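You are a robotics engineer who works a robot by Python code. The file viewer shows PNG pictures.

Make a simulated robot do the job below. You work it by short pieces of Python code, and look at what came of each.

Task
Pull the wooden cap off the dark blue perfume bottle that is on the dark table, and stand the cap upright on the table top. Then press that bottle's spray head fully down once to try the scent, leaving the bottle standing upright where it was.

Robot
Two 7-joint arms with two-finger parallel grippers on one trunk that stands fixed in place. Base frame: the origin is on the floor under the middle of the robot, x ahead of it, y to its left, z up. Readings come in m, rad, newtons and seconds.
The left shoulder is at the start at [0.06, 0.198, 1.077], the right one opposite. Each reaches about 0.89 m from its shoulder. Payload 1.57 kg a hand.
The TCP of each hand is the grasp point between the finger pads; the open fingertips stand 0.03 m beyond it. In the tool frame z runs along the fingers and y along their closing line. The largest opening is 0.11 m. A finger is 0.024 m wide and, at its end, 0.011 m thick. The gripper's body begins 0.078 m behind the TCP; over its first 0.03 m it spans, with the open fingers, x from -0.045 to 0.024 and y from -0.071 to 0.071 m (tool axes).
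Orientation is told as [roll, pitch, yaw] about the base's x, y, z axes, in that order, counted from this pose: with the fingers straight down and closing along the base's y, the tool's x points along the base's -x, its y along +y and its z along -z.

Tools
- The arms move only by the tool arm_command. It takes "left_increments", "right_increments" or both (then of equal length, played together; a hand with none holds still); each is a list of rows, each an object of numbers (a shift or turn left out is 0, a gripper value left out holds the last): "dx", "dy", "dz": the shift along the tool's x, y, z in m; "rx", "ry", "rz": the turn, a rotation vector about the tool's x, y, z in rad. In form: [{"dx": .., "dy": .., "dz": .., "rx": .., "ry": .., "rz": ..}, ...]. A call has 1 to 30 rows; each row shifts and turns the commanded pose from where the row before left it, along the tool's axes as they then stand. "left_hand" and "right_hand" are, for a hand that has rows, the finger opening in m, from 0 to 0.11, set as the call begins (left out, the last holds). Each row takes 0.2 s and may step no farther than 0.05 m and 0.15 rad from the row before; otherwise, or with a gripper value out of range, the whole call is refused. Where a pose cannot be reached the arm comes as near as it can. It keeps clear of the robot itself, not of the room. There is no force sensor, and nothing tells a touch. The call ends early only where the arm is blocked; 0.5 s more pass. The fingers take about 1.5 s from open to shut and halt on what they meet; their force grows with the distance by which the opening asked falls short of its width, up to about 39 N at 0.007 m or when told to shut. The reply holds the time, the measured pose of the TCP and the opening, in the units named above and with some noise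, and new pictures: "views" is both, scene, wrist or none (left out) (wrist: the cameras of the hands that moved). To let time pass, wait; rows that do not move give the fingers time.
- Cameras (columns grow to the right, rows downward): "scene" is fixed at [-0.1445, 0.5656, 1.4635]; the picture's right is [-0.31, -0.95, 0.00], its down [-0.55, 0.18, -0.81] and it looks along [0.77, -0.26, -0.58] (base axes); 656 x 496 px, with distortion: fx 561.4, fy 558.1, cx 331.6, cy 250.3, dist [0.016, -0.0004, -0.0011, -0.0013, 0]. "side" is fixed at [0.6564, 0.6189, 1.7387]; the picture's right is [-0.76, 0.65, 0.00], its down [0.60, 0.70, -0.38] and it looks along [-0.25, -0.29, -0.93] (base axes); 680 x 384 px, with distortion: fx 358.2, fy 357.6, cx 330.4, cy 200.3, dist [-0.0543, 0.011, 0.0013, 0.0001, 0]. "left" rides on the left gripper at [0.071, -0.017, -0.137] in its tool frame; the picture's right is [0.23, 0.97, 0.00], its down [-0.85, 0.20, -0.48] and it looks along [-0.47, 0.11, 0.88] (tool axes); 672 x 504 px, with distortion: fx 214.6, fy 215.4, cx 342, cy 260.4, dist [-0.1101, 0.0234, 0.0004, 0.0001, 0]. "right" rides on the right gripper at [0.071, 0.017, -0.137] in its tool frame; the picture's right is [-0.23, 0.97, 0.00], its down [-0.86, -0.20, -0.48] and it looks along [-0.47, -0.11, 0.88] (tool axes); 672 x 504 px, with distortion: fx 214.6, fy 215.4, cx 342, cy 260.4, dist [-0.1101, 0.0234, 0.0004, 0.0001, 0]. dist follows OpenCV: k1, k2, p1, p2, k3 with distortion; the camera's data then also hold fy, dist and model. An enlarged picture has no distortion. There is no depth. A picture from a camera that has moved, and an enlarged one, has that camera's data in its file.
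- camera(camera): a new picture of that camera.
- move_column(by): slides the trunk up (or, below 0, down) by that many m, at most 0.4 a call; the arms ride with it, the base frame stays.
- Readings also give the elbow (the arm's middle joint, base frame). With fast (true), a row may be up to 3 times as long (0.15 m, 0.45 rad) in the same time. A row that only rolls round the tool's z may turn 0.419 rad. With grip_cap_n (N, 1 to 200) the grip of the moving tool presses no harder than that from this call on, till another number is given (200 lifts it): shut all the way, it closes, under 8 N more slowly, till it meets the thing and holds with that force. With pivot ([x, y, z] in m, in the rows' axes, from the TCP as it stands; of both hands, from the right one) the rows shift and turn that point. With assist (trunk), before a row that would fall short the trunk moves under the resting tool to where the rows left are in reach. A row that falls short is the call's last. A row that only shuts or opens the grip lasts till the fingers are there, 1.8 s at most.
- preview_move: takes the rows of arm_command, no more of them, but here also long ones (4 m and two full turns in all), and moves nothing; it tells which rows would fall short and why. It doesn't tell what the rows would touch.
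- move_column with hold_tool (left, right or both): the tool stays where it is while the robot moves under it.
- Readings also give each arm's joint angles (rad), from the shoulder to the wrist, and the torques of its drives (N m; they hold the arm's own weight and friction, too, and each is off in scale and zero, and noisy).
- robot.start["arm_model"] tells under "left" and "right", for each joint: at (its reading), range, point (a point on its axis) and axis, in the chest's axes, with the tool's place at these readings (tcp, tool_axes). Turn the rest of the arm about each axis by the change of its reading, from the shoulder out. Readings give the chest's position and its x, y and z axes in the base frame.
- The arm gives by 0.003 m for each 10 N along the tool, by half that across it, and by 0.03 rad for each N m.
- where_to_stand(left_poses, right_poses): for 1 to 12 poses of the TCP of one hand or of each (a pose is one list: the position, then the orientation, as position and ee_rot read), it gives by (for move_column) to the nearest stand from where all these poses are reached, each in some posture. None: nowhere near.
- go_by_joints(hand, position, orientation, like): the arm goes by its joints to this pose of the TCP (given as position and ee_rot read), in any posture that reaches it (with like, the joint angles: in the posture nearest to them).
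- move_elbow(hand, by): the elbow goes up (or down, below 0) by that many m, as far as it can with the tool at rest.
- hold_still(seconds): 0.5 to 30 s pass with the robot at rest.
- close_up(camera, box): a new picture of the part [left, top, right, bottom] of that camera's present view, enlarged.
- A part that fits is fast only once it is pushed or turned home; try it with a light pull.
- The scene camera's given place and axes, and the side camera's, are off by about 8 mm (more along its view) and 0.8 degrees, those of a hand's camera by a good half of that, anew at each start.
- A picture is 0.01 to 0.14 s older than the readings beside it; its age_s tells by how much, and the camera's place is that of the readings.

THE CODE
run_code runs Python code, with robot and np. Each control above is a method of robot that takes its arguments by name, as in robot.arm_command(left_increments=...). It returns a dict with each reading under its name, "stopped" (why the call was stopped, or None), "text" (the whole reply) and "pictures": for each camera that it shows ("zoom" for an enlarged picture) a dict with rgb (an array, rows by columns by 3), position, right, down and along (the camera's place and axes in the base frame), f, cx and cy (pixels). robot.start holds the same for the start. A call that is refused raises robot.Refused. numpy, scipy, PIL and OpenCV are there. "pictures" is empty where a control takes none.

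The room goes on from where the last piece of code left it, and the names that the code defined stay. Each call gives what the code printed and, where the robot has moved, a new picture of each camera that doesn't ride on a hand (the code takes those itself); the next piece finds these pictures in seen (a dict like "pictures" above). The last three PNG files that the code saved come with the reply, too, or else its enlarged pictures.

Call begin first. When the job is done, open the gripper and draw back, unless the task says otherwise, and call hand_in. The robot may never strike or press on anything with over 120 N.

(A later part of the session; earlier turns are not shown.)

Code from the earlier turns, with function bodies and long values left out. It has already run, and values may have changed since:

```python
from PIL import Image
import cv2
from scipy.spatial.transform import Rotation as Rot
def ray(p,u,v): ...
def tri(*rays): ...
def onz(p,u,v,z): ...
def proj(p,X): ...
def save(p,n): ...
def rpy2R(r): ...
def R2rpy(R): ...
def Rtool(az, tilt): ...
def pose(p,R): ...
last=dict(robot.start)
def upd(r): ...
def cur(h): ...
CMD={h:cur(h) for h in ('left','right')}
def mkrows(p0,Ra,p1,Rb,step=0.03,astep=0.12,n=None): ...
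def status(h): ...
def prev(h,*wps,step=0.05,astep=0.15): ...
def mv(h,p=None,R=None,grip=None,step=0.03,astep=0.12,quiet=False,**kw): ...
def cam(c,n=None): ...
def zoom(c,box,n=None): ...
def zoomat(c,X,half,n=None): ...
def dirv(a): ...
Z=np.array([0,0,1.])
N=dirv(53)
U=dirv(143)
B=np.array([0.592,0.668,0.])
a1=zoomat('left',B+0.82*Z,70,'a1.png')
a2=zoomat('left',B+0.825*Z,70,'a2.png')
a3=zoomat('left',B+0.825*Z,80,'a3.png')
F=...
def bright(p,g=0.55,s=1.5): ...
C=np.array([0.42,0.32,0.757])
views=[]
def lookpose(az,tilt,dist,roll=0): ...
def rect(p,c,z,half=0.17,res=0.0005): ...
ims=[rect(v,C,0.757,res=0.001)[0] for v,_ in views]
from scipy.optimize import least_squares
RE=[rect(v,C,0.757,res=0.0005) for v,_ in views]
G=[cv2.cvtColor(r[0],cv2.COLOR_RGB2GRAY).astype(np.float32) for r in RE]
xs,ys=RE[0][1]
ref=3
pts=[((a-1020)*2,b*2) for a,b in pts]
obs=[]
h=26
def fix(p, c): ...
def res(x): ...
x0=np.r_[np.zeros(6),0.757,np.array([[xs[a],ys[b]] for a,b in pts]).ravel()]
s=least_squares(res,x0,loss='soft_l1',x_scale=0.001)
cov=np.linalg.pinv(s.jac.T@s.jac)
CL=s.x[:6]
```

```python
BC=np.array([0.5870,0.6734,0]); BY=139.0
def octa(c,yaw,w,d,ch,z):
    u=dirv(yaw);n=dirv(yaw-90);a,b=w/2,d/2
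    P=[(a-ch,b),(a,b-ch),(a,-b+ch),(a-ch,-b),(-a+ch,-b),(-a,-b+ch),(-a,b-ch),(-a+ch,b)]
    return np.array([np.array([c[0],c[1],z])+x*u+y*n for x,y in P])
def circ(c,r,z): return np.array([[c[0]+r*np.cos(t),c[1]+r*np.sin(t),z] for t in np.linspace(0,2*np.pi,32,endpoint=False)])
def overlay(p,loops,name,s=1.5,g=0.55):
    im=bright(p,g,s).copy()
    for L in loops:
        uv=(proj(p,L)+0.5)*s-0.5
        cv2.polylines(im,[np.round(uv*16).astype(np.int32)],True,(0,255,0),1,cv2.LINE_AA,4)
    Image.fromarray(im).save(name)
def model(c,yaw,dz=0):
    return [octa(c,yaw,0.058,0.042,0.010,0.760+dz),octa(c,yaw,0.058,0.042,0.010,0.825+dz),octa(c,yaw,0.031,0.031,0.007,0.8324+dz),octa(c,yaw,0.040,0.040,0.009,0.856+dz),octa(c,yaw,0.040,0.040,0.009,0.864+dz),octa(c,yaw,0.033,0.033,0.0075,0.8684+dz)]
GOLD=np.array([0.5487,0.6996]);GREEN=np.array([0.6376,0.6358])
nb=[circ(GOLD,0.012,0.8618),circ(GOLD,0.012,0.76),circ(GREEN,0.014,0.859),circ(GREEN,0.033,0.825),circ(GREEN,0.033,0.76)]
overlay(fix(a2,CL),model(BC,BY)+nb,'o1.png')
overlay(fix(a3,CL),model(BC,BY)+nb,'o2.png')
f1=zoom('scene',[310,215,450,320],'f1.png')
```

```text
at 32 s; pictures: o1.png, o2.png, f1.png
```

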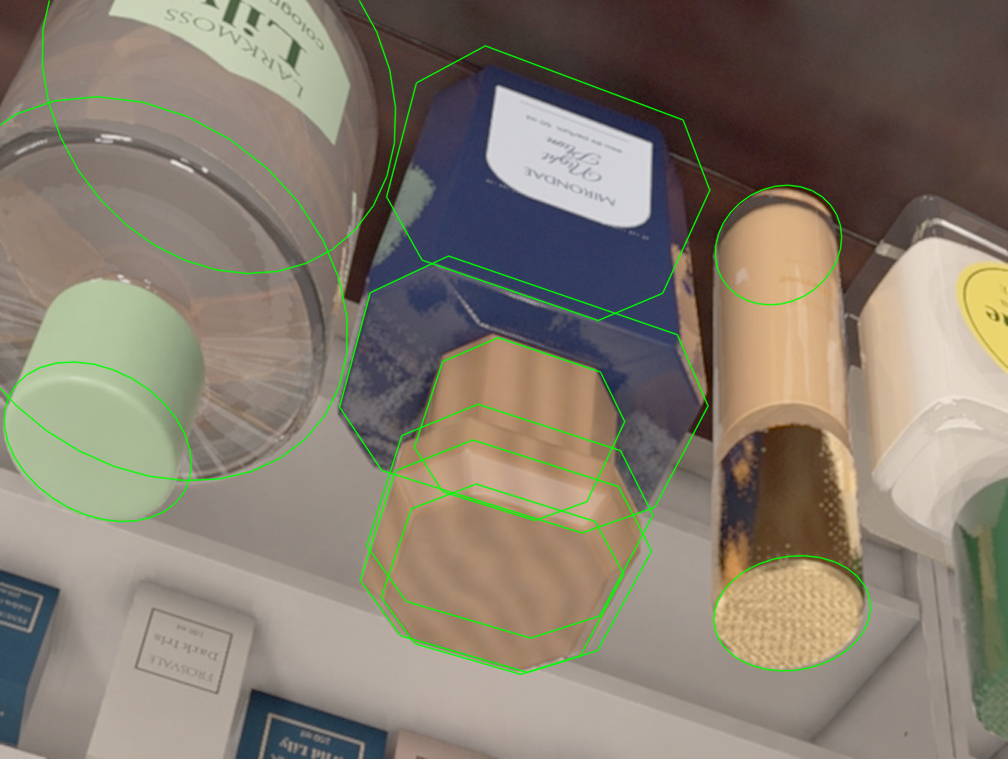

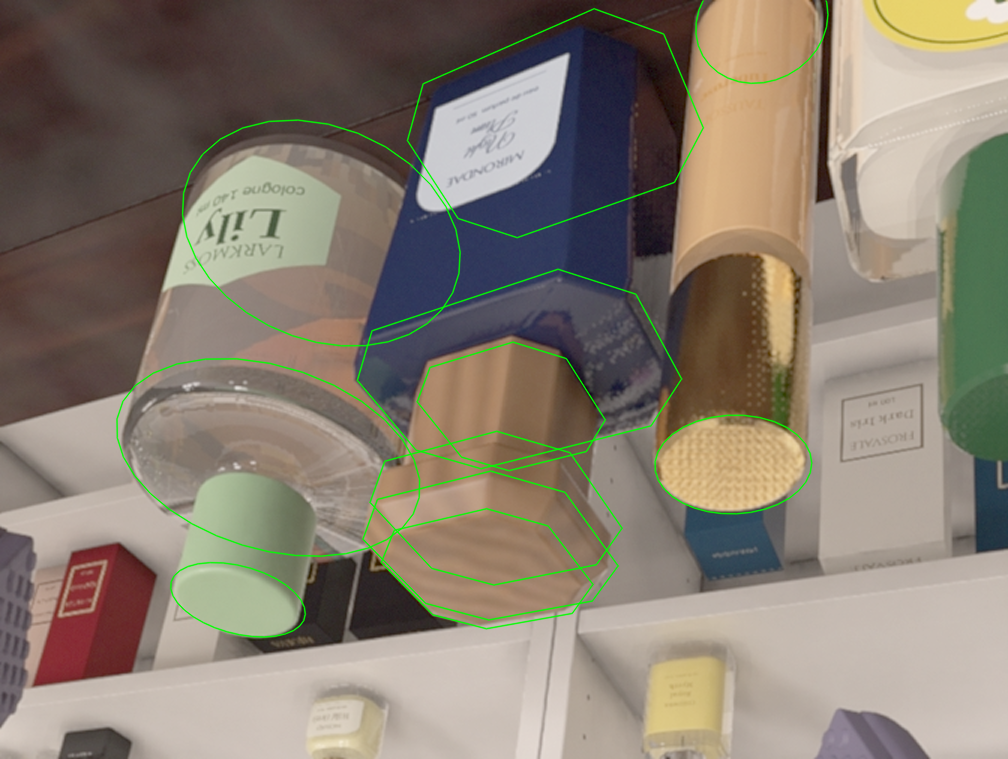

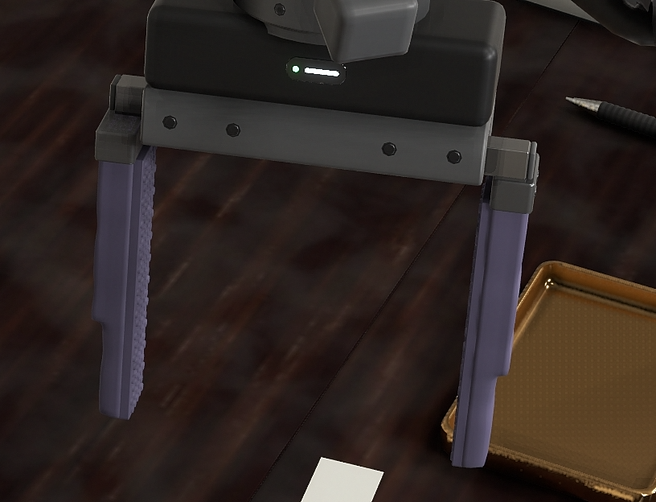

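```python
def meas(h,n=3):
    P=[];Q=[]
    for i in range(n):
        upd(robot.hold_still(seconds=0.5)); p,R=cur(h);P.append(p);Q.append(R)
    return np.mean(P,0),Rot.from_matrix(np.array(Q)).mean().as_matrix()
def settle(h,n=3,rot=True):
    p,R=meas(h,n); pc,Rc=CMD[h]
    CMD[h]=(p,R if rot else Rc); mv(h,pc,Rc)
BC=np.array([0.5874,0.6733,0])
RG=Rtool(4,33)
HEAD=BC+0.8605*Z
PG=HEAD-0.013*RG[:,2]
P2=np.array([0.54,0.39,0])
RG2=Rtool(-60,33); RR=Rtool(75,52)
print(robot.where_to_stand(left_poses=[pose(PG,RG),pose(PG+0.06*Z,RG),pose(P2+0.87*Z,RG2),pose(P2+0.94*Z,RG2)],right_poses=[pose(P2+0.797*Z,RR),pose(P2+0.797*Z-0.08*RR[:,2],RR)])['text'])
mv('left',[0.47,0.48,0.99],Rtool(-10,20))
prev('left',(PG+0.06*Z,RG),(PG,RG),(PG-0.08*N,RG),(P2+0.87*Z,RG2))
mv('left',PG+0.06*Z,RG,grip=0.058)
settle('left')
g1=zoomat('left',HEAD+0.02*Z,110,'g1.png')
g2=zoom('side',[315,290,435,384],'g2.png')
```

```text
by: None
left pos [0.4698 0.4789 0.9902] err mm [-0.2 -1.1  0.2] rot err deg [-0.04 -0.22 -0.03] grip 0.1099 q [1.056, 0.112, 0.48, 1.782, -0.115, 0.815, -0.766] elbow [0.106, 0.35, 1.3443] chest z 1.0751
every row is in reach
left pos [0.58   0.672  0.9316] err mm [-0.3 -0.8  0.2] rot err deg [-0.15  0.04 -0.03] grip 0.0577 q [1.042, 0.75, 0.452, 0.942, -0.178, 0.827, -0.768] elbow [0.1907, 0.449, 1.2019] chest z 1.0767
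left pos [0.58   0.6722 0.9318] err mm [-0.3 -0.6  0.4] rot err deg [-0.09 -0.07  0.06] grip 0.0577 q [1.042, 0.75, 0.452, 0.942, -0.178, 0.826, -0.768] elbow [0.1907, 0.449, 1.2019] chest z 1.0767
at 39 s; pictures: scene, side, g1.png, g2.png
```

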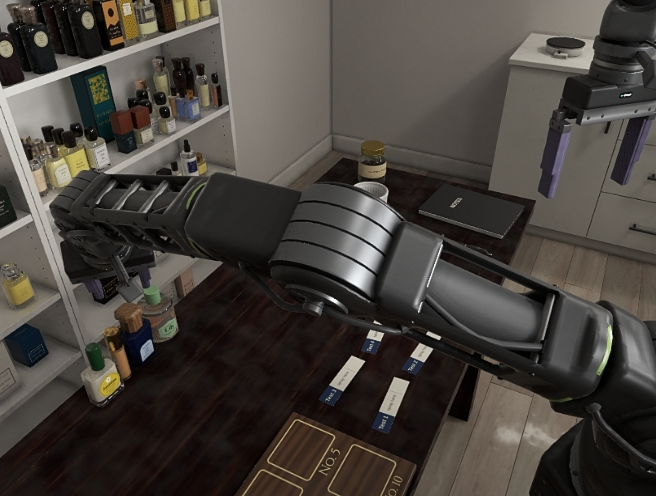

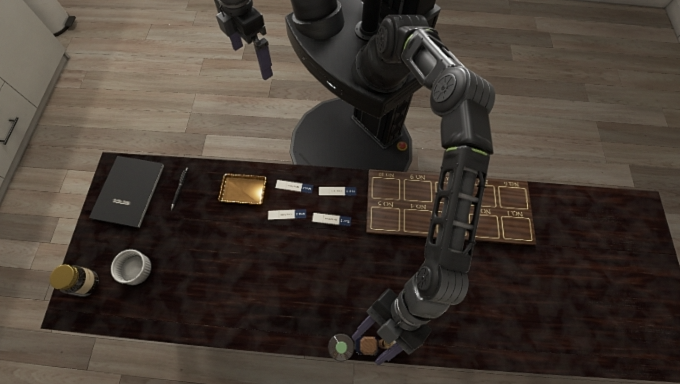

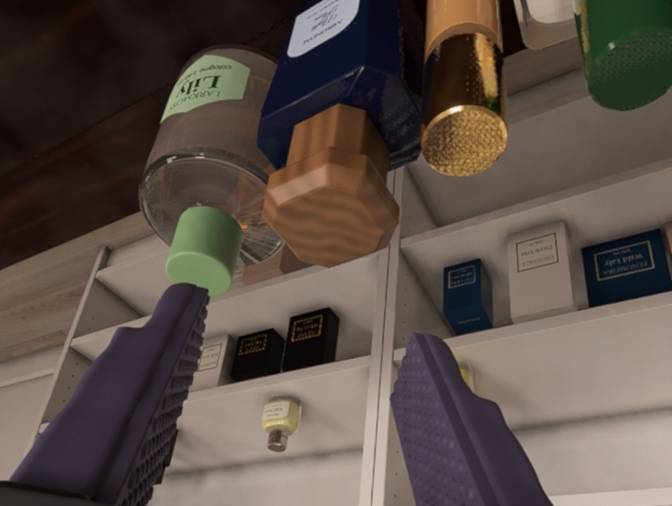

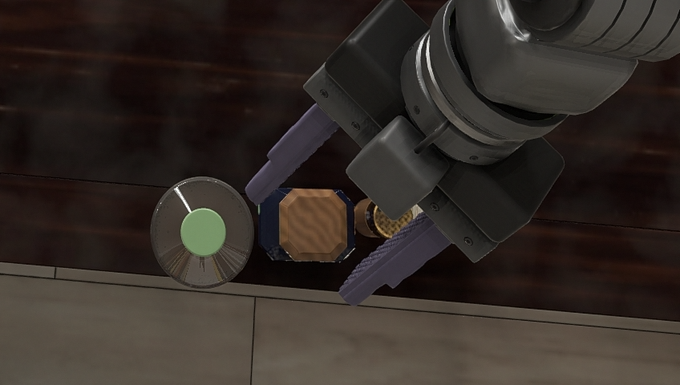

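```python
def fingers(h,pose_=None,w=None):
    p,R=cur(h) if pose_ is None else pose_; w=last[h+'_grip_width'] if w is None else w
    L=[]
    for s in(-1,1):
        L.append(np.array([p+R@np.array([x,s*w/2,z]) for x,z in [(-.012,-.03),(-.012,.03),(.012,.03),(.012,-.03)]]))
        L.append(np.array([p+R@np.array([x,s*(w/2+y),0.03]) for x,y in [(-.012,0),(-.012,.011),(.012,.011),(.012,0)]]))
    return L
def model(c,yaw,dz=0,cap=True):
    L=[octa(c,yaw,0.050,0.036,0.0085,0.760+dz),octa(c,yaw,0.056,0.040,0.010,0.825+dz)]
    if cap: L+=[octa(c,yaw,0.030,0.030,0.007,0.8324+dz),octa(c,yaw,0.038,0.038,0.0085,0.857+dz),octa(c,yaw,0.038,0.038,0.0085,0.864+dz),octa(c,yaw,0.032,0.032,0.007,0.8684+dz)]
    return L
nb=[circ(GOLD,0.0115,0.8618),circ(GREEN,0.0135,0.859)]
overlay(fix(g1,CL),model(BC,BY)+nb+fingers('left'),'o1.png')
for P in [(0.54,0.39),(0.52,0.36),(0.56,0.33),(0.58,0.36)]:
    for az,t in [(75,52),(60,52),(50,52),(75,65),(60,65),(90,55)]:
        RR=Rtool(az,t);Pq=np.array([*P,0.797])
        print(P,az,t,robot.where_to_stand(right_poses=[pose(Pq,RR),pose(Pq-0.08*RR[:,2],RR)])['text'],end=' | ')
    print()
    for az in(-60,-75,-45):
        print('left',az,robot.where_to_stand(left_poses=[pose([*P,0.87],Rtool(az,33)),pose([*P,0.94],Rtool(az,33))])['text'],end=' | ')
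    print()
```

```text
(0.54, 0.39) 75 52 by: -0.1 | (0.54, 0.39) 60 52 by: -0.1 | (0.54, 0.39) 50 52 by: -0.1 | (0.54, 0.39) 75 65 by: -0.1 | (0.54, 0.39) 60 65 by: -0.1 | (0.54, 0.39) 90 55 by: None | 
left -60 by: 0.0 | left -75 by: 0.0 | left -45 by: 0.0 | 
(0.52, 0.36) 75 52 by: -0.1 | (0.52, 0.36) 60 52 by: -0.1 | (0.52, 0.36) 50 52 by: -0.1 | (0.52, 0.36) 75 65 by: -0.1 | (0.52, 0.36) 60 65 by: -0.1 | (0.52, 0.36) 90 55 by: -0.1 | 
left -60 by: 0.0 | left -75 by: 0.0 | left -45 by: 0.0 | 
(0.56, 0.33) 75 52 by: -0.1 | (0.56, 0.33) 60 52 by: -0.1 | (0.56, 0.33) 50 52 by: -0.1 | (0.56, 0.33) 75 65 by: -0.1 | (0.56, 0.33) 60 65 by: -0.1 | (0.56, 0.33) 90 55 by: -0.1 | 
left -60 by: 0.0 | left -75 by: 0.0 | left -45 by: 0.0 | 
(0.58, 0.36) 75 52 by: -0.1 | (0.58, 0.36) 60 52 by: -0.1 | (0.58, 0.36) 50 52 by: -0.1 | (0.58, 0.36) 75 65 by: -0.1 | (0.58, 0.36) 60 65 by: -0.1 | (0.58, 0.36) 90 55 by: None | 
left -60 by: 0.0 | left -75 by: 0.0 | left -45 by: 0.0 |
at 39 s; pictures: scene, side, o1.png
```

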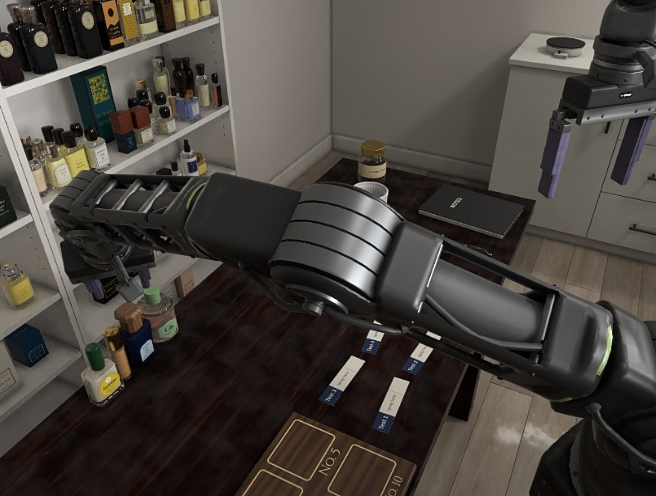

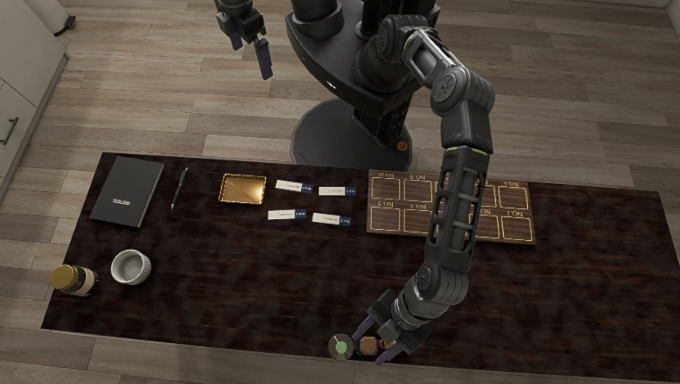

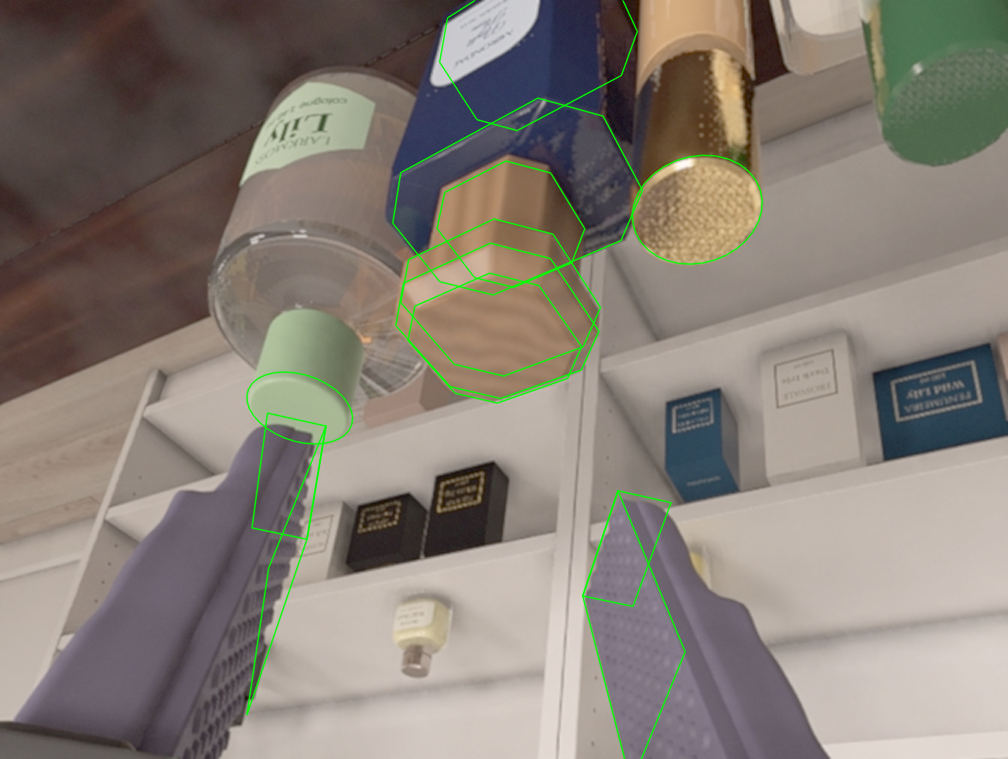

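```python
ref_side=zoom('side',[315,310,435,384]); 
mv('left',PG+0.02*Z,RG,step=0.015)
mv('left',PG,RG,step=0.007)
g3=zoomat('left',HEAD,100)
overlay(fix(g3,CL),model(BC,BY)+nb+fingers('left'),'o1.png')
g2=zoom('side',[315,290,435,384],'g2.png')
g4=zoom('scene',[65,255,195,415],'g4.png')
```

```text
left pos [0.5808 0.6723 0.8921] err mm [ 0.5 -0.5  0.7] rot err deg [-0.09 -0.07 -0.05] grip 0.0577 q [1.054, 0.803, 0.445, 0.969, -0.176, 0.752, -0.792] elbow [0.1939, 0.4573, 1.183] chest z 1.0767
left pos [0.5819 0.6712 0.8722] err mm [ 1.6 -1.6  0.8] rot err deg [-0.09 -0.07  0.06] grip 0.0577 q [1.058, 0.836, 0.442, 0.965, -0.176, 0.724, -0.806] elbow [0.197, 0.4603, 1.176] chest z 1.0767
at 41 s; pictures: scene, side, o1.png, g2.png, g4.png
```

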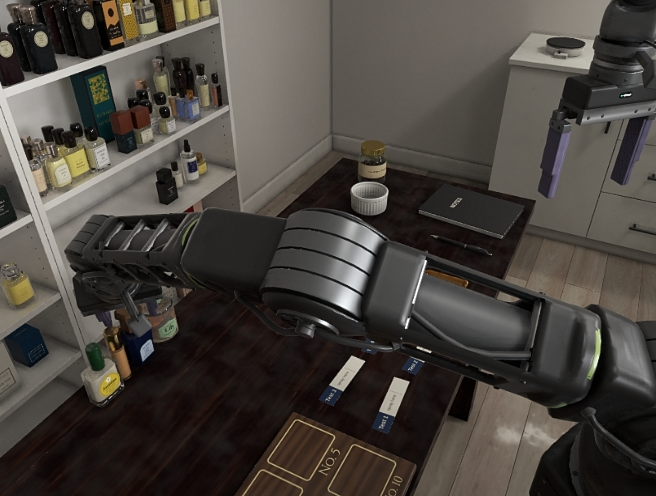

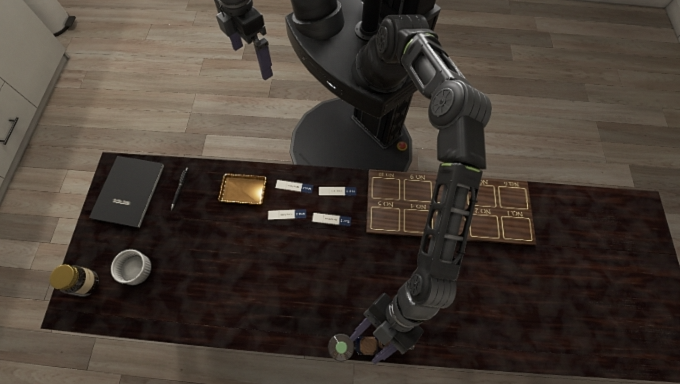

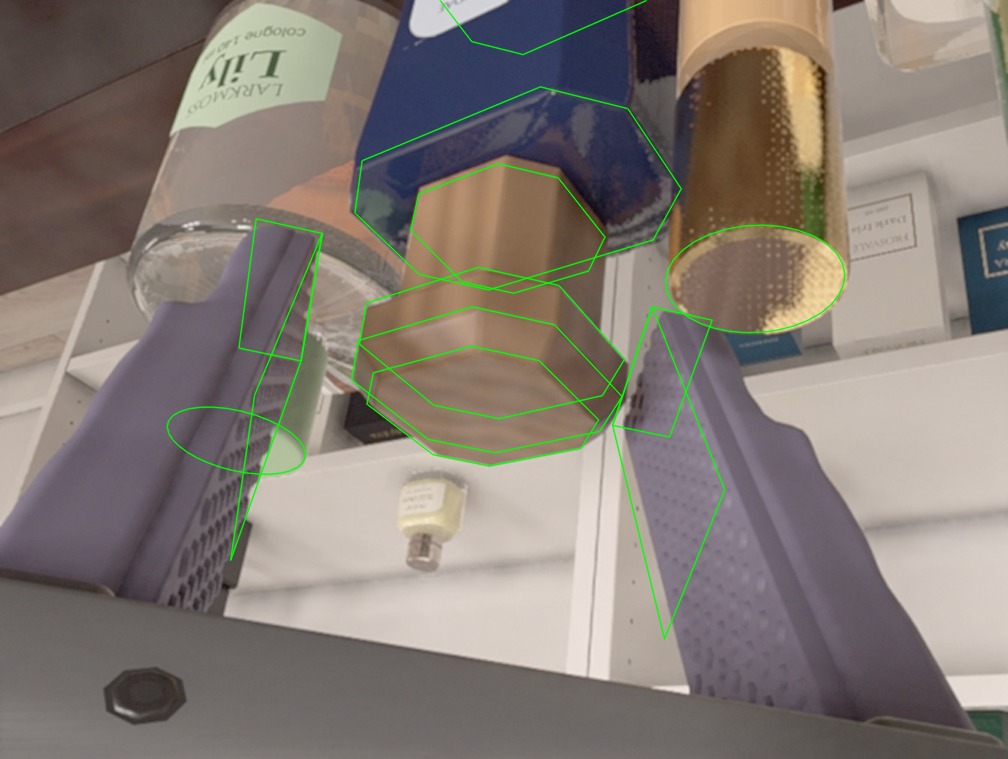

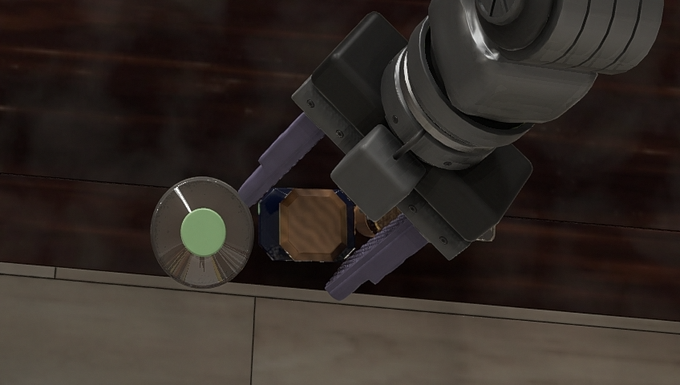

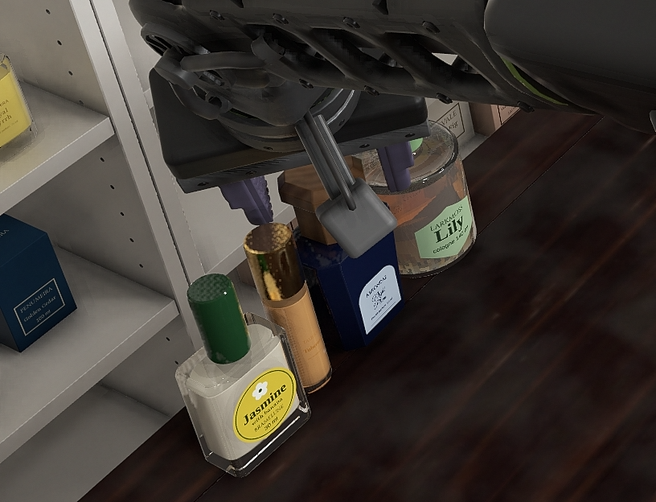

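```python
def grip(h,w,wait=6,**kw):
    r=upd(robot.arm_command(**{h+'_increments':[{}]*wait if False else [dict(dx=0.)]*wait,h+'_hand':w},**kw))
    if r['stopped']: print('STOPPED',r['stopped'])
    status(h); return r
settle('left')
grip('left',0.047)
g2=zoom('side',[340,325,400,365],'g2.png')
grip('left',0.0,wait=9,grip_cap_n=12)
grip('left',0.0,wait=5,grip_cap_n=200)
PG0=meas('left')
print(PG0[0],last['left_joint torques'])
g3=zoomat('left',HEAD-0.03*Z,110)
mv('left',PG+0.008*Z,RG,step=0.002)
print(last['left_joint torques'])
g5=zoomat('left',HEAD-0.03*Z,110)
Image.fromarray(np.hstack([bright(g3,s=1),bright(g5,s=1)])).save('o1.png')
g4=zoom('scene',[65,255,195,415],'g4.png')
```

```text
left pos [0.5797 0.6747 0.8733] err mm [-0.6  1.9  1.9] rot err deg [-0.09 -0.07  0.06] grip 0.0577 q [1.061, 0.841, 0.443, 0.955, -0.175, 0.731, -0.813] elbow [0.1963, 0.457, 1.1755] chest z 1.0767
left pos [0.5797 0.6744 0.8731] err mm [-0.6  1.6  1.7] rot err deg [-0.24  0.04  0.03] grip 0.0469 q [1.061, 0.841, 0.443, 0.955, -0.175, 0.733, -0.812] elbow [0.1972, 0.4592, 1.1745] chest z 1.0767
left pos [0.5798 0.6742 0.8731] err mm [-0.5  1.4  1.7] rot err deg [ 0.09  0.12 -0.1 ] grip 0.0364 q [1.059, 0.838, 0.44, 0.958, -0.176, 0.73, -0.81] elbow [0.1991, 0.4607, 1.179] chest z 1.0767
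left pos [0.5793 0.6749 0.8734] err mm [-1.   2.1  2. ] rot err deg [-0.12  0.33 -0.05] grip 0.0358 q [1.058, 0.841, 0.44, 0.951, -0.178, 0.738, -0.81] elbow [0.1956, 0.4598, 1.1762] chest z 1.0767
[0.5793 0.6749 0.8734] [-5.22, -21.99, 4.53, -7.11, 0.51, -0.72, 0.06]
left pos [0.5797 0.6734 0.8784] err mm [-0.6  0.6 -1. ] rot err deg [-0.12  0.33 -0.05] grip 0.0358 q [1.058, 0.826, 0.44, 0.958, -0.176, 0.745, -0.805] elbow [0.1961, 0.4558, 1.1794] chest z 1.0767
[-5.31, -21.92, 4.47, -7.02, 0.51, -0.7, 0.1]
at 52 s; pictures: scene, side, g2.png, o1.png, g4.png
```

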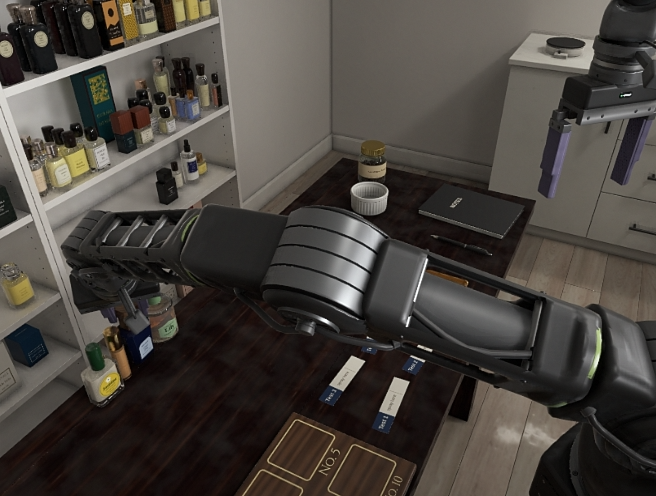

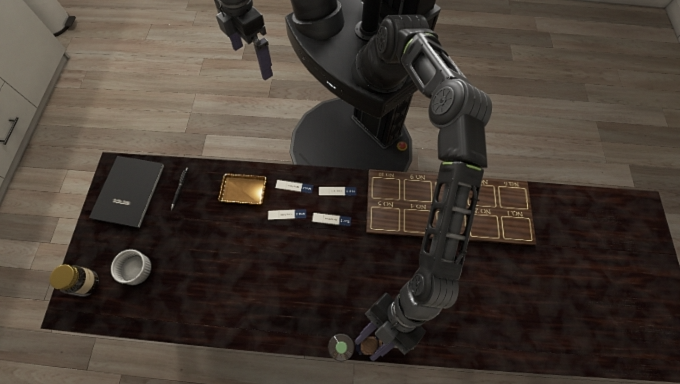

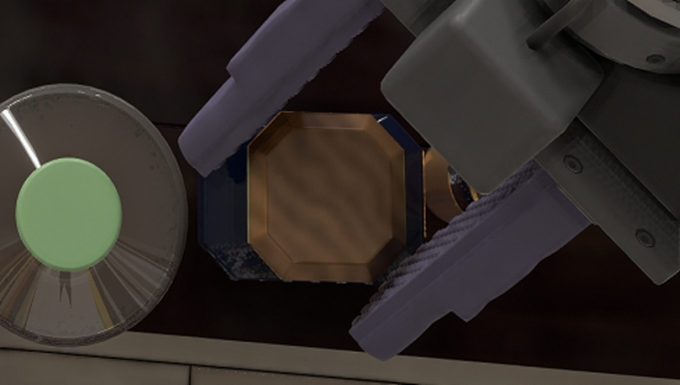

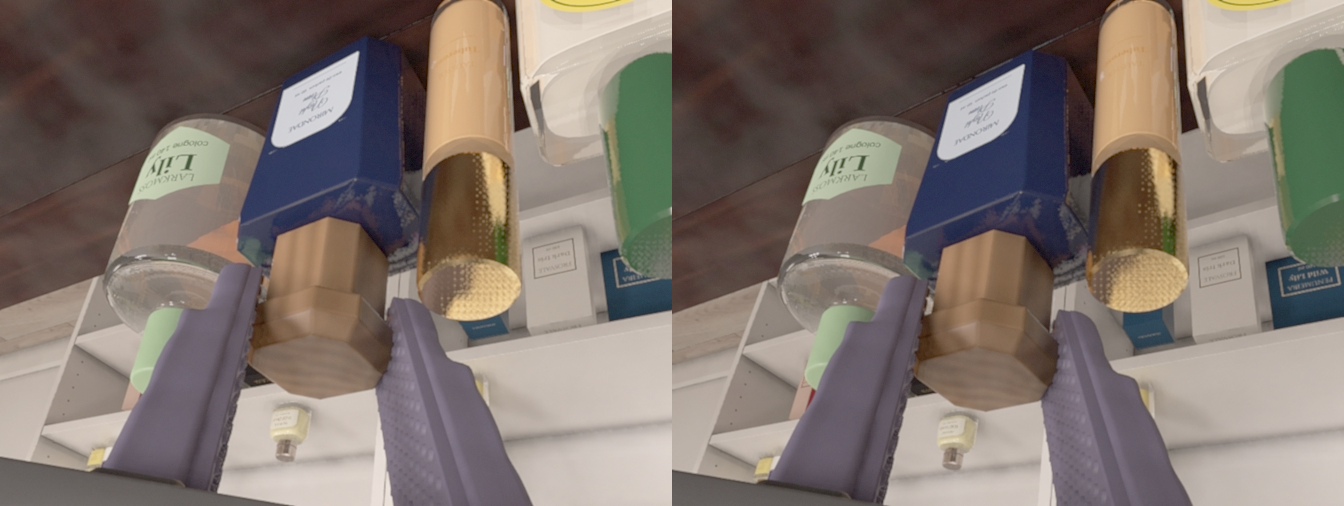

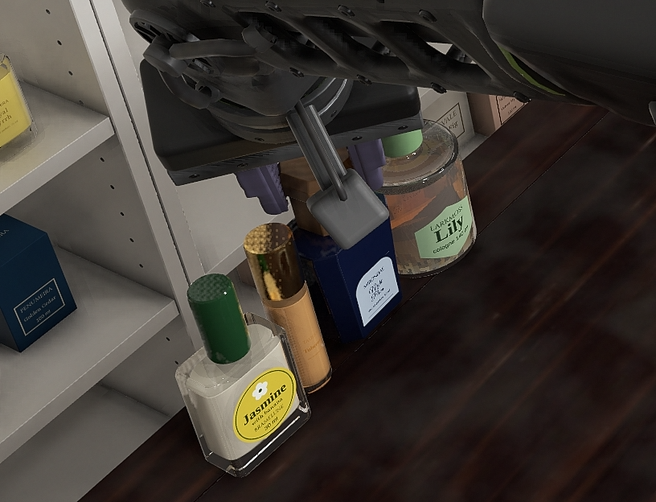

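```python
N2=dirv(49);U2=dirv(139)
mv('left',PG+0.012*Z+0.001*U2,RG,step=0.002)
mv('left',PG+0.012*Z+0.001*U2-0.03*N2,RG,step=0.005)
mv('left',PG+0.012*Z+0.001*U2-0.08*N2,RG,step=0.008)
g5=zoomat('left',HEAD-0.03*Z-0.08*N2,110,'o1.png')
g2=zoom('side',[315,290,435,384],'g2.png')
for P,az in [((0.55,0.37),-65),((0.55,0.37),-75),((0.56,0.34),-70)]:
    P=np.array([*P,0]);RL=Rtool(az,33)
    for t in (52,60):
        RR=Rtool(az+135,t)
        print(P,az,t,robot.where_to_stand(left_poses=[pose(P+0.87*Z,RL),pose(P+0.92*Z,RL)],right_poses=[pose(P+0.797*Z,RR),pose(P+0.797*Z-0.08*RR[:,2],RR)])['text'])
```

```text
left pos [0.5788 0.6735 0.8842] err mm [-0.8  0.   0.8] rot err deg [-0.02  0.23  0.01] grip 0.0358 q [1.058, 0.815, 0.44, 0.962, -0.175, 0.75, -0.803] elbow [0.1924, 0.4601, 1.1828] chest z 1.0767
left pos [0.5567 0.651  0.8832] err mm [-3.2  0.2 -0.2] rot err deg [-0.12  0.33 -0.05] grip 0.0358 q [1.115, 0.7, 0.456, 1.19, -0.15, 0.642, -0.803] elbow [0.1716, 0.4535, 1.2116] chest z 1.0767
left pos [0.5266 0.6127 0.8836] err mm [-0.5 -0.4  0.2] rot err deg [-0.12  0.33 -0.05] grip 0.0358 q [1.192, 0.552, 0.487, 1.478, -0.108, 0.506, -0.812] elbow [0.1455, 0.4401, 1.2495] chest z 1.0767
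[0.55 0.37 0.  ] -65 52 by: 0.0
[0.55 0.37 0.  ] -65 60 by: 0.0
[0.55 0.37 0.  ] -75 52 by: 0.0
[0.55 0.37 0.  ] -75 60 by: 0.0
[0.56 0.34 0.  ] -70 52 by: 0.0
[0.56 0.34 0.  ] -70 60 by: 0.0
at 56 s; pictures: scene, side, o1.png, g2.png
```

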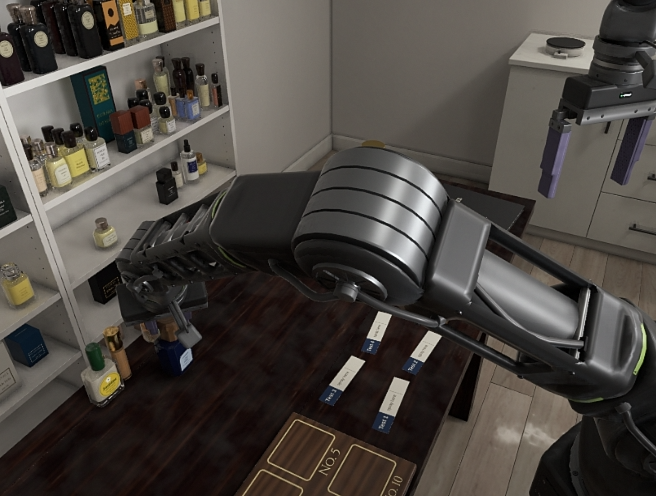

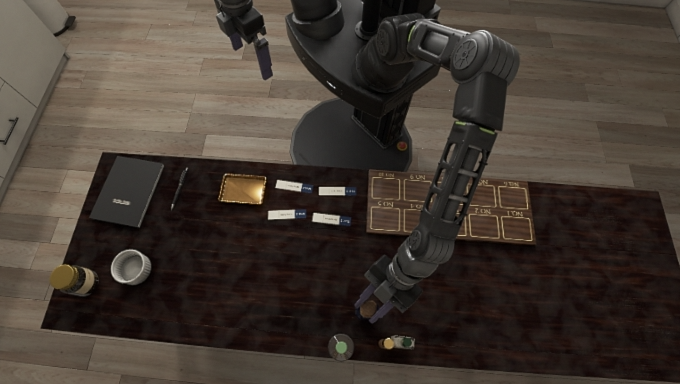

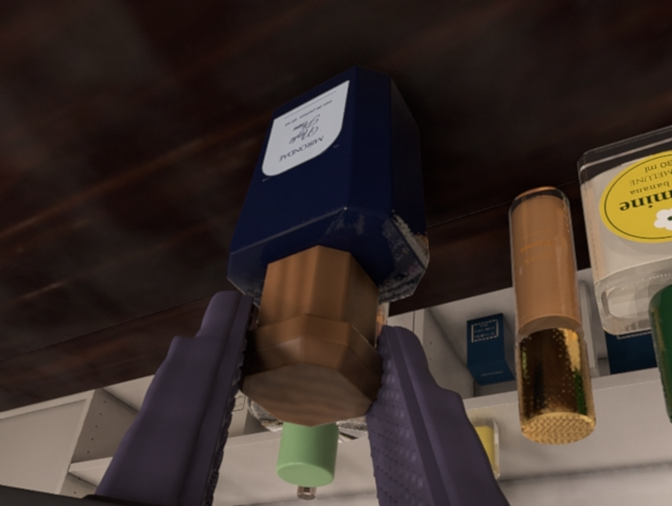

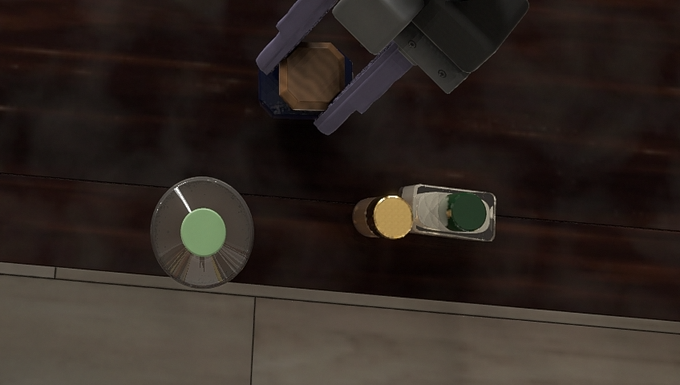

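```python
# bottle base in the left tool frame at the grasp
off=PG0[1].T@(BC+0.760*Z-PG0[0]); print(off)
P2=np.array([0.555,0.365,0]); RL=Rtool(-70,33)
def tcp_for(base,R): return base-R@off
pl=tcp_for(P2+0.760*Z,RL); print(pl)
prev('left',(pl+0.011*Z,RL))
mv('left',pl+0.011*Z,RL,step=0.012,astep=0.05)
g5=zoomat('left',P2+0.83*Z,110)
overlay(fix(g5,CL),model(P2,139-74,0.011)+fingers('left'),'o1.png')
g2=zoomat('scene',P2+0.82*Z,70,'g2.png')
```

```text
[ 0.0545 -0.002   0.0998]
[0.5539 0.3738 0.8734]
every row is in reach
left pos [0.5516 0.3728 0.885 ] err mm [-2.3 -1.   0.6] rot err deg [ 0.06 -0.18 -0.12] grip 0.0358 q [1.077, 0.761, 0.808, 1.417, -0.302, 1.068, -1.578] elbow [0.1947, 0.4471, 1.2065] chest z 1.0771
at 62 s; pictures: scene, side, o1.png, g2.png
```

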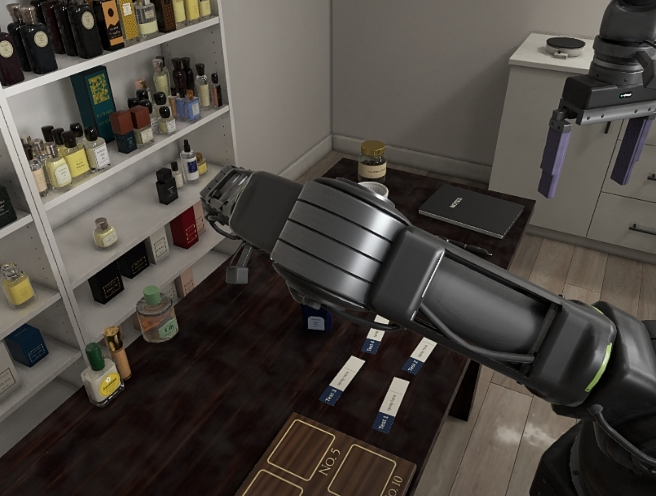

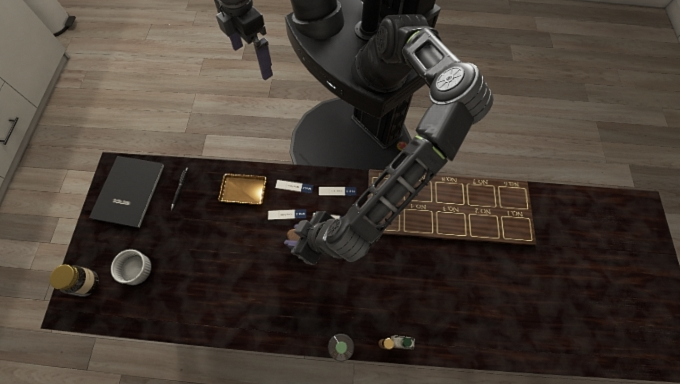

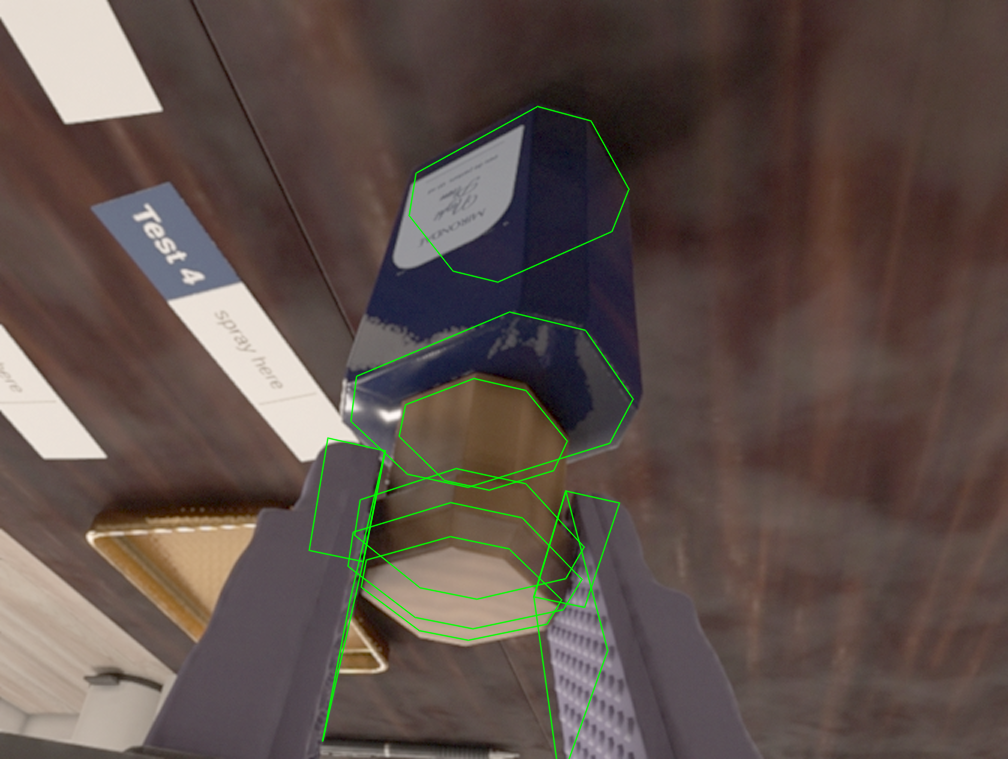

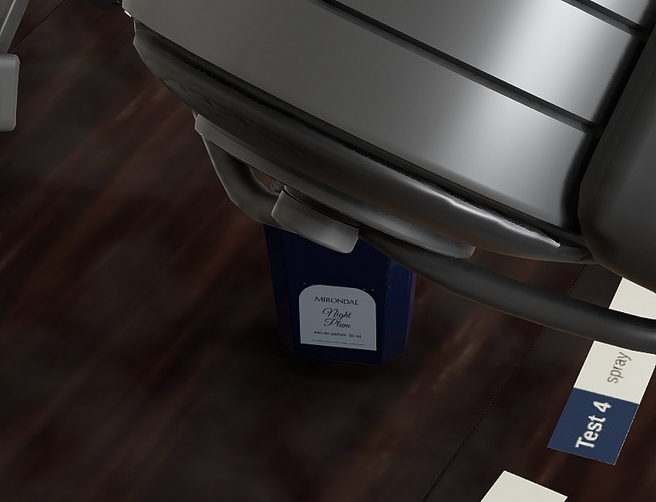

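```python
mv('left',pl+0.0005*Z,RL,step=0.002)
pm,Rm=meas('left'); P2m=pm+Rm@off; print('bottle base',P2m,last['left_joint torques'])
RR=Rtool(65,55)
pr=np.array([P2m[0],P2m[1],0.792])-0.012*RR[:,2]
pre=pr-0.09*RR[:,2]
mid=np.array([0.45,0.17,0.98])
prev('right',(mid,Rtool(50,40)),(pre,RR),(pr,RR))
```

```text
left pos [0.5503 0.373  0.8737] err mm [-3.6 -0.8 -0.2] rot err deg [ 0.16  0.06 -0.07] grip 0.0358 q [1.077, 0.777, 0.798, 1.419, -0.309, 1.054, -1.583] elbow [0.1939, 0.45, 1.1994] chest z 1.077
bottle base [0.5514 0.3645 0.7605] [-5.45, -17.63, 7.15, -4.53, 0.87, -0.03, 0.06]
every row is in reach
at 65 s; pictures: scene, side
```

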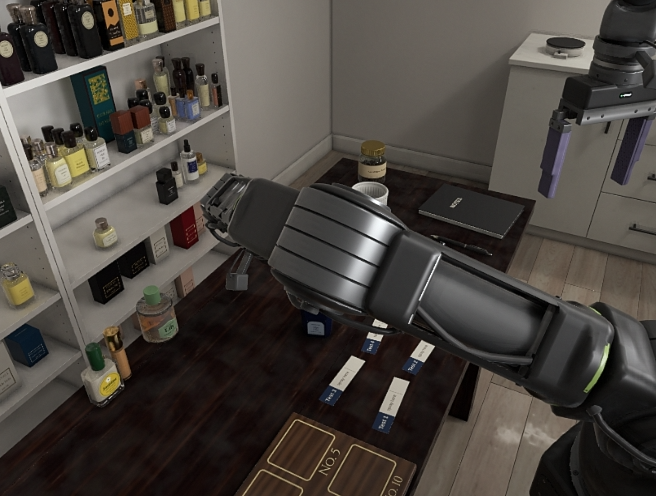

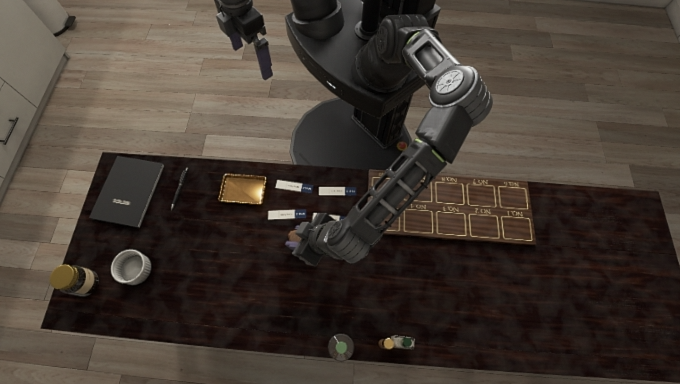

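```python
mv('left',pl-0.0003*Z,RL)
grip('left',0.058)
mv('right',mid,Rtool(50,40),grip=0.07)
mv('right',pre,RR,step=0.02)
settle('right')
status('left')
h1=zoomat('right',P2m+0.05*Z,110)
overlay(h1,model(P2m,65)+fingers('right'),'o1.png')
g2=zoomat('side',P2m+0.03*Z,80,'g2.png')
g5=zoomat('left',P2+0.83*Z,110)
overlay(fix(g5,CL),model(P2m,65)+fingers('right'),'o2.png')
```

```text
left pos [0.5516 0.3743 0.8723] err mm [-2.3  0.5 -0.8] rot err deg [ 0.16  0.06 -0.07] grip 0.0358 q [1.077, 0.78, 0.796, 1.417, -0.311, 1.051, -1.583] elbow [0.1924, 0.4518, 1.2001] chest z 1.0771
left pos [0.5515 0.3737 0.8729] err mm [-2.4 -0.1 -0.2] rot err deg [ 0.13  0.15 -0.02] grip 0.0581 q [1.075, 0.78, 0.796, 1.417, -0.311, 1.052, -1.581] elbow [0.1924, 0.4518, 1.2001] chest z 1.0771
right pos [0.4501 0.168  0.978 ] err mm [ 0.1 -2.  -2. ] rot err deg [-0.18  0.15 -0.04] grip 0.07 q [-0.845, 0.478, -0.126, 2.079, -0.538, 0.152, 0.311] elbow [0.1801, -0.1664, 1.3655] chest z 1.0771
right pos [0.5159 0.2865 0.8513] err mm [-0.2 -2.3  0.8] rot err deg [-0.1   0.05  0.09] grip 0.07 q [-0.6, 1.086, 0.003, 1.669, -0.754, -0.318, 0.19] elbow [0.2988, -0.0813, 1.2366] chest z 1.0771
right pos [0.5147 0.2889 0.8498] err mm [-1.4  0.1 -0.7] rot err deg [-0.1   0.05 -0.03] grip 0.07 q [-0.604, 1.093, 0.005, 1.662, -0.75, -0.316, 0.19] elbow [0.303, -0.0806, 1.2361] chest z 1.0771
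left pos [0.5515 0.3742 0.8724] err mm [-2.4  0.4 -0.7] rot err deg [ 0.13  0.15 -0.02] grip 0.0581 q [1.075, 0.778, 0.796, 1.419, -0.311, 1.052, -1.581] elbow [0.196, 0.4524, 1.2028] chest z 1.0771
at 76 s; pictures: scene, side, o1.png, g2.png, o2.png
```

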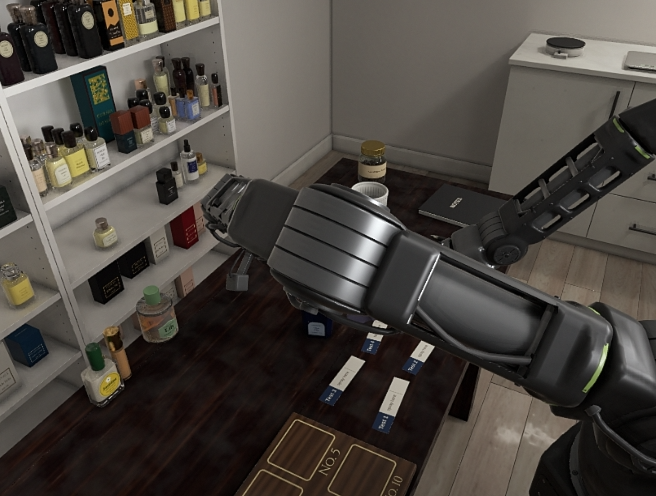

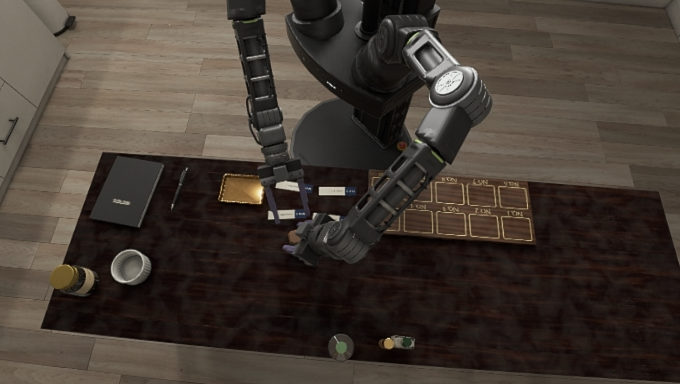

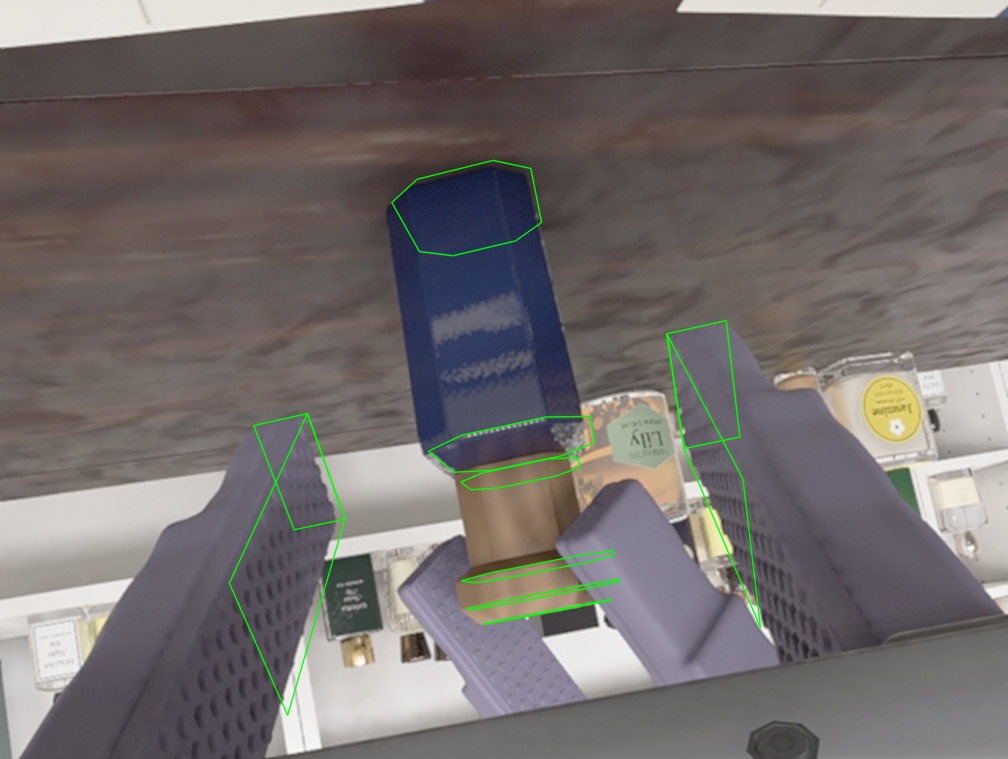

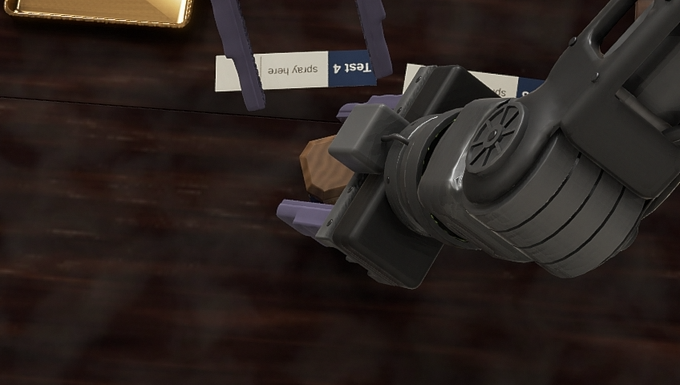

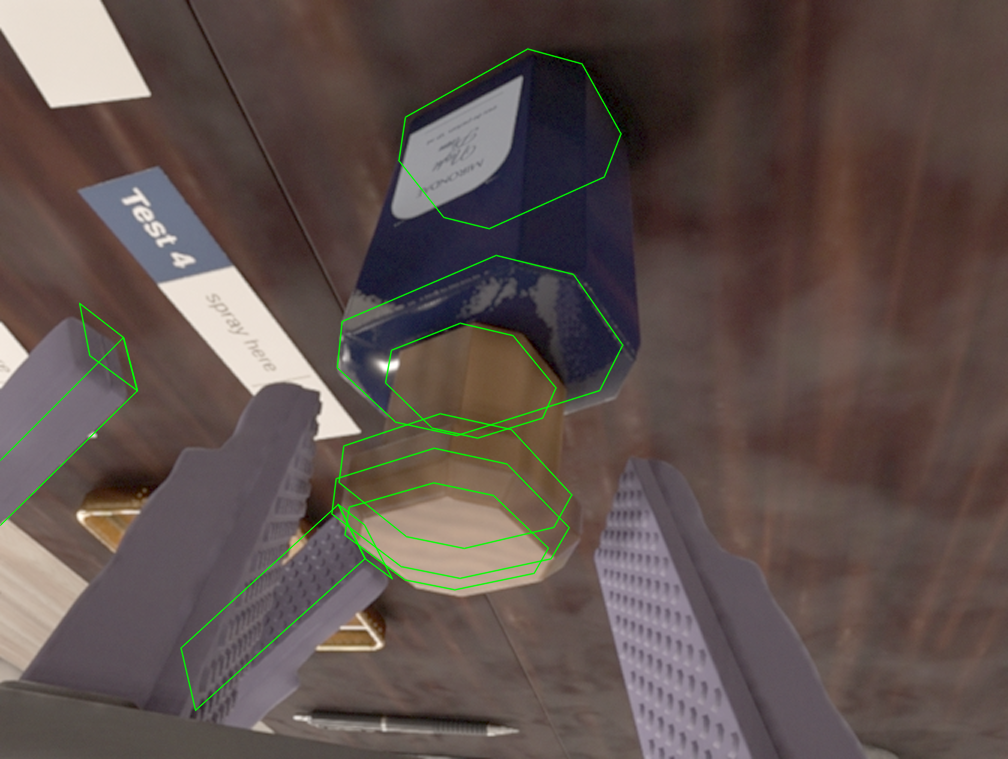

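```python
P2m=P2m+0.0012*dirv(20); P2m[2]=0.760
pr=np.array([P2m[0],P2m[1],0.792])-0.012*RR[:,2]
mv('right',pr-0.03*RR[:,2],RR,step=0.012)
mv('right',pr,RR,step=0.007)
pm,Rm=meas('right'); print('bottle in right tool',Rm.T@(np.array([P2m[0],P2m[1],0.792])-pm))
h1=zoomat('right',P2m+0.04*Z,140)
overlay(h1,model(P2m,65)+fingers('right'),'o1.png')
g5=zoomat('left',P2+0.82*Z,110)
overlay(fix(g5,CL),model(P2m,65)+fingers('right'),'o2.png')
```

```text
right pos [0.5379 0.3337 0.816 ] err mm [-0.1 -0.  -0.1] rot err deg [-0.1   0.05 -0.03] grip 0.07 q [-0.576, 1.292, 0.077, 1.391, -0.813, -0.223, 0.22] elbow [0.3129, -0.0578, 1.1847] chest z 1.0777
right pos [0.5485 0.3548 0.799 ] err mm [ 0.1 -1.2  0.1] rot err deg [-0.1   0.05 -0.03] grip 0.07 q [-0.548, 1.403, 0.143, 1.239, -0.88, -0.157, 0.23] elbow [0.3205, -0.0495, 1.1467] chest z 1.0777
bottle in right tool [-0.0013 -0.0005  0.0117]
at 80 s; pictures: scene, side, o1.png, o2.png
```

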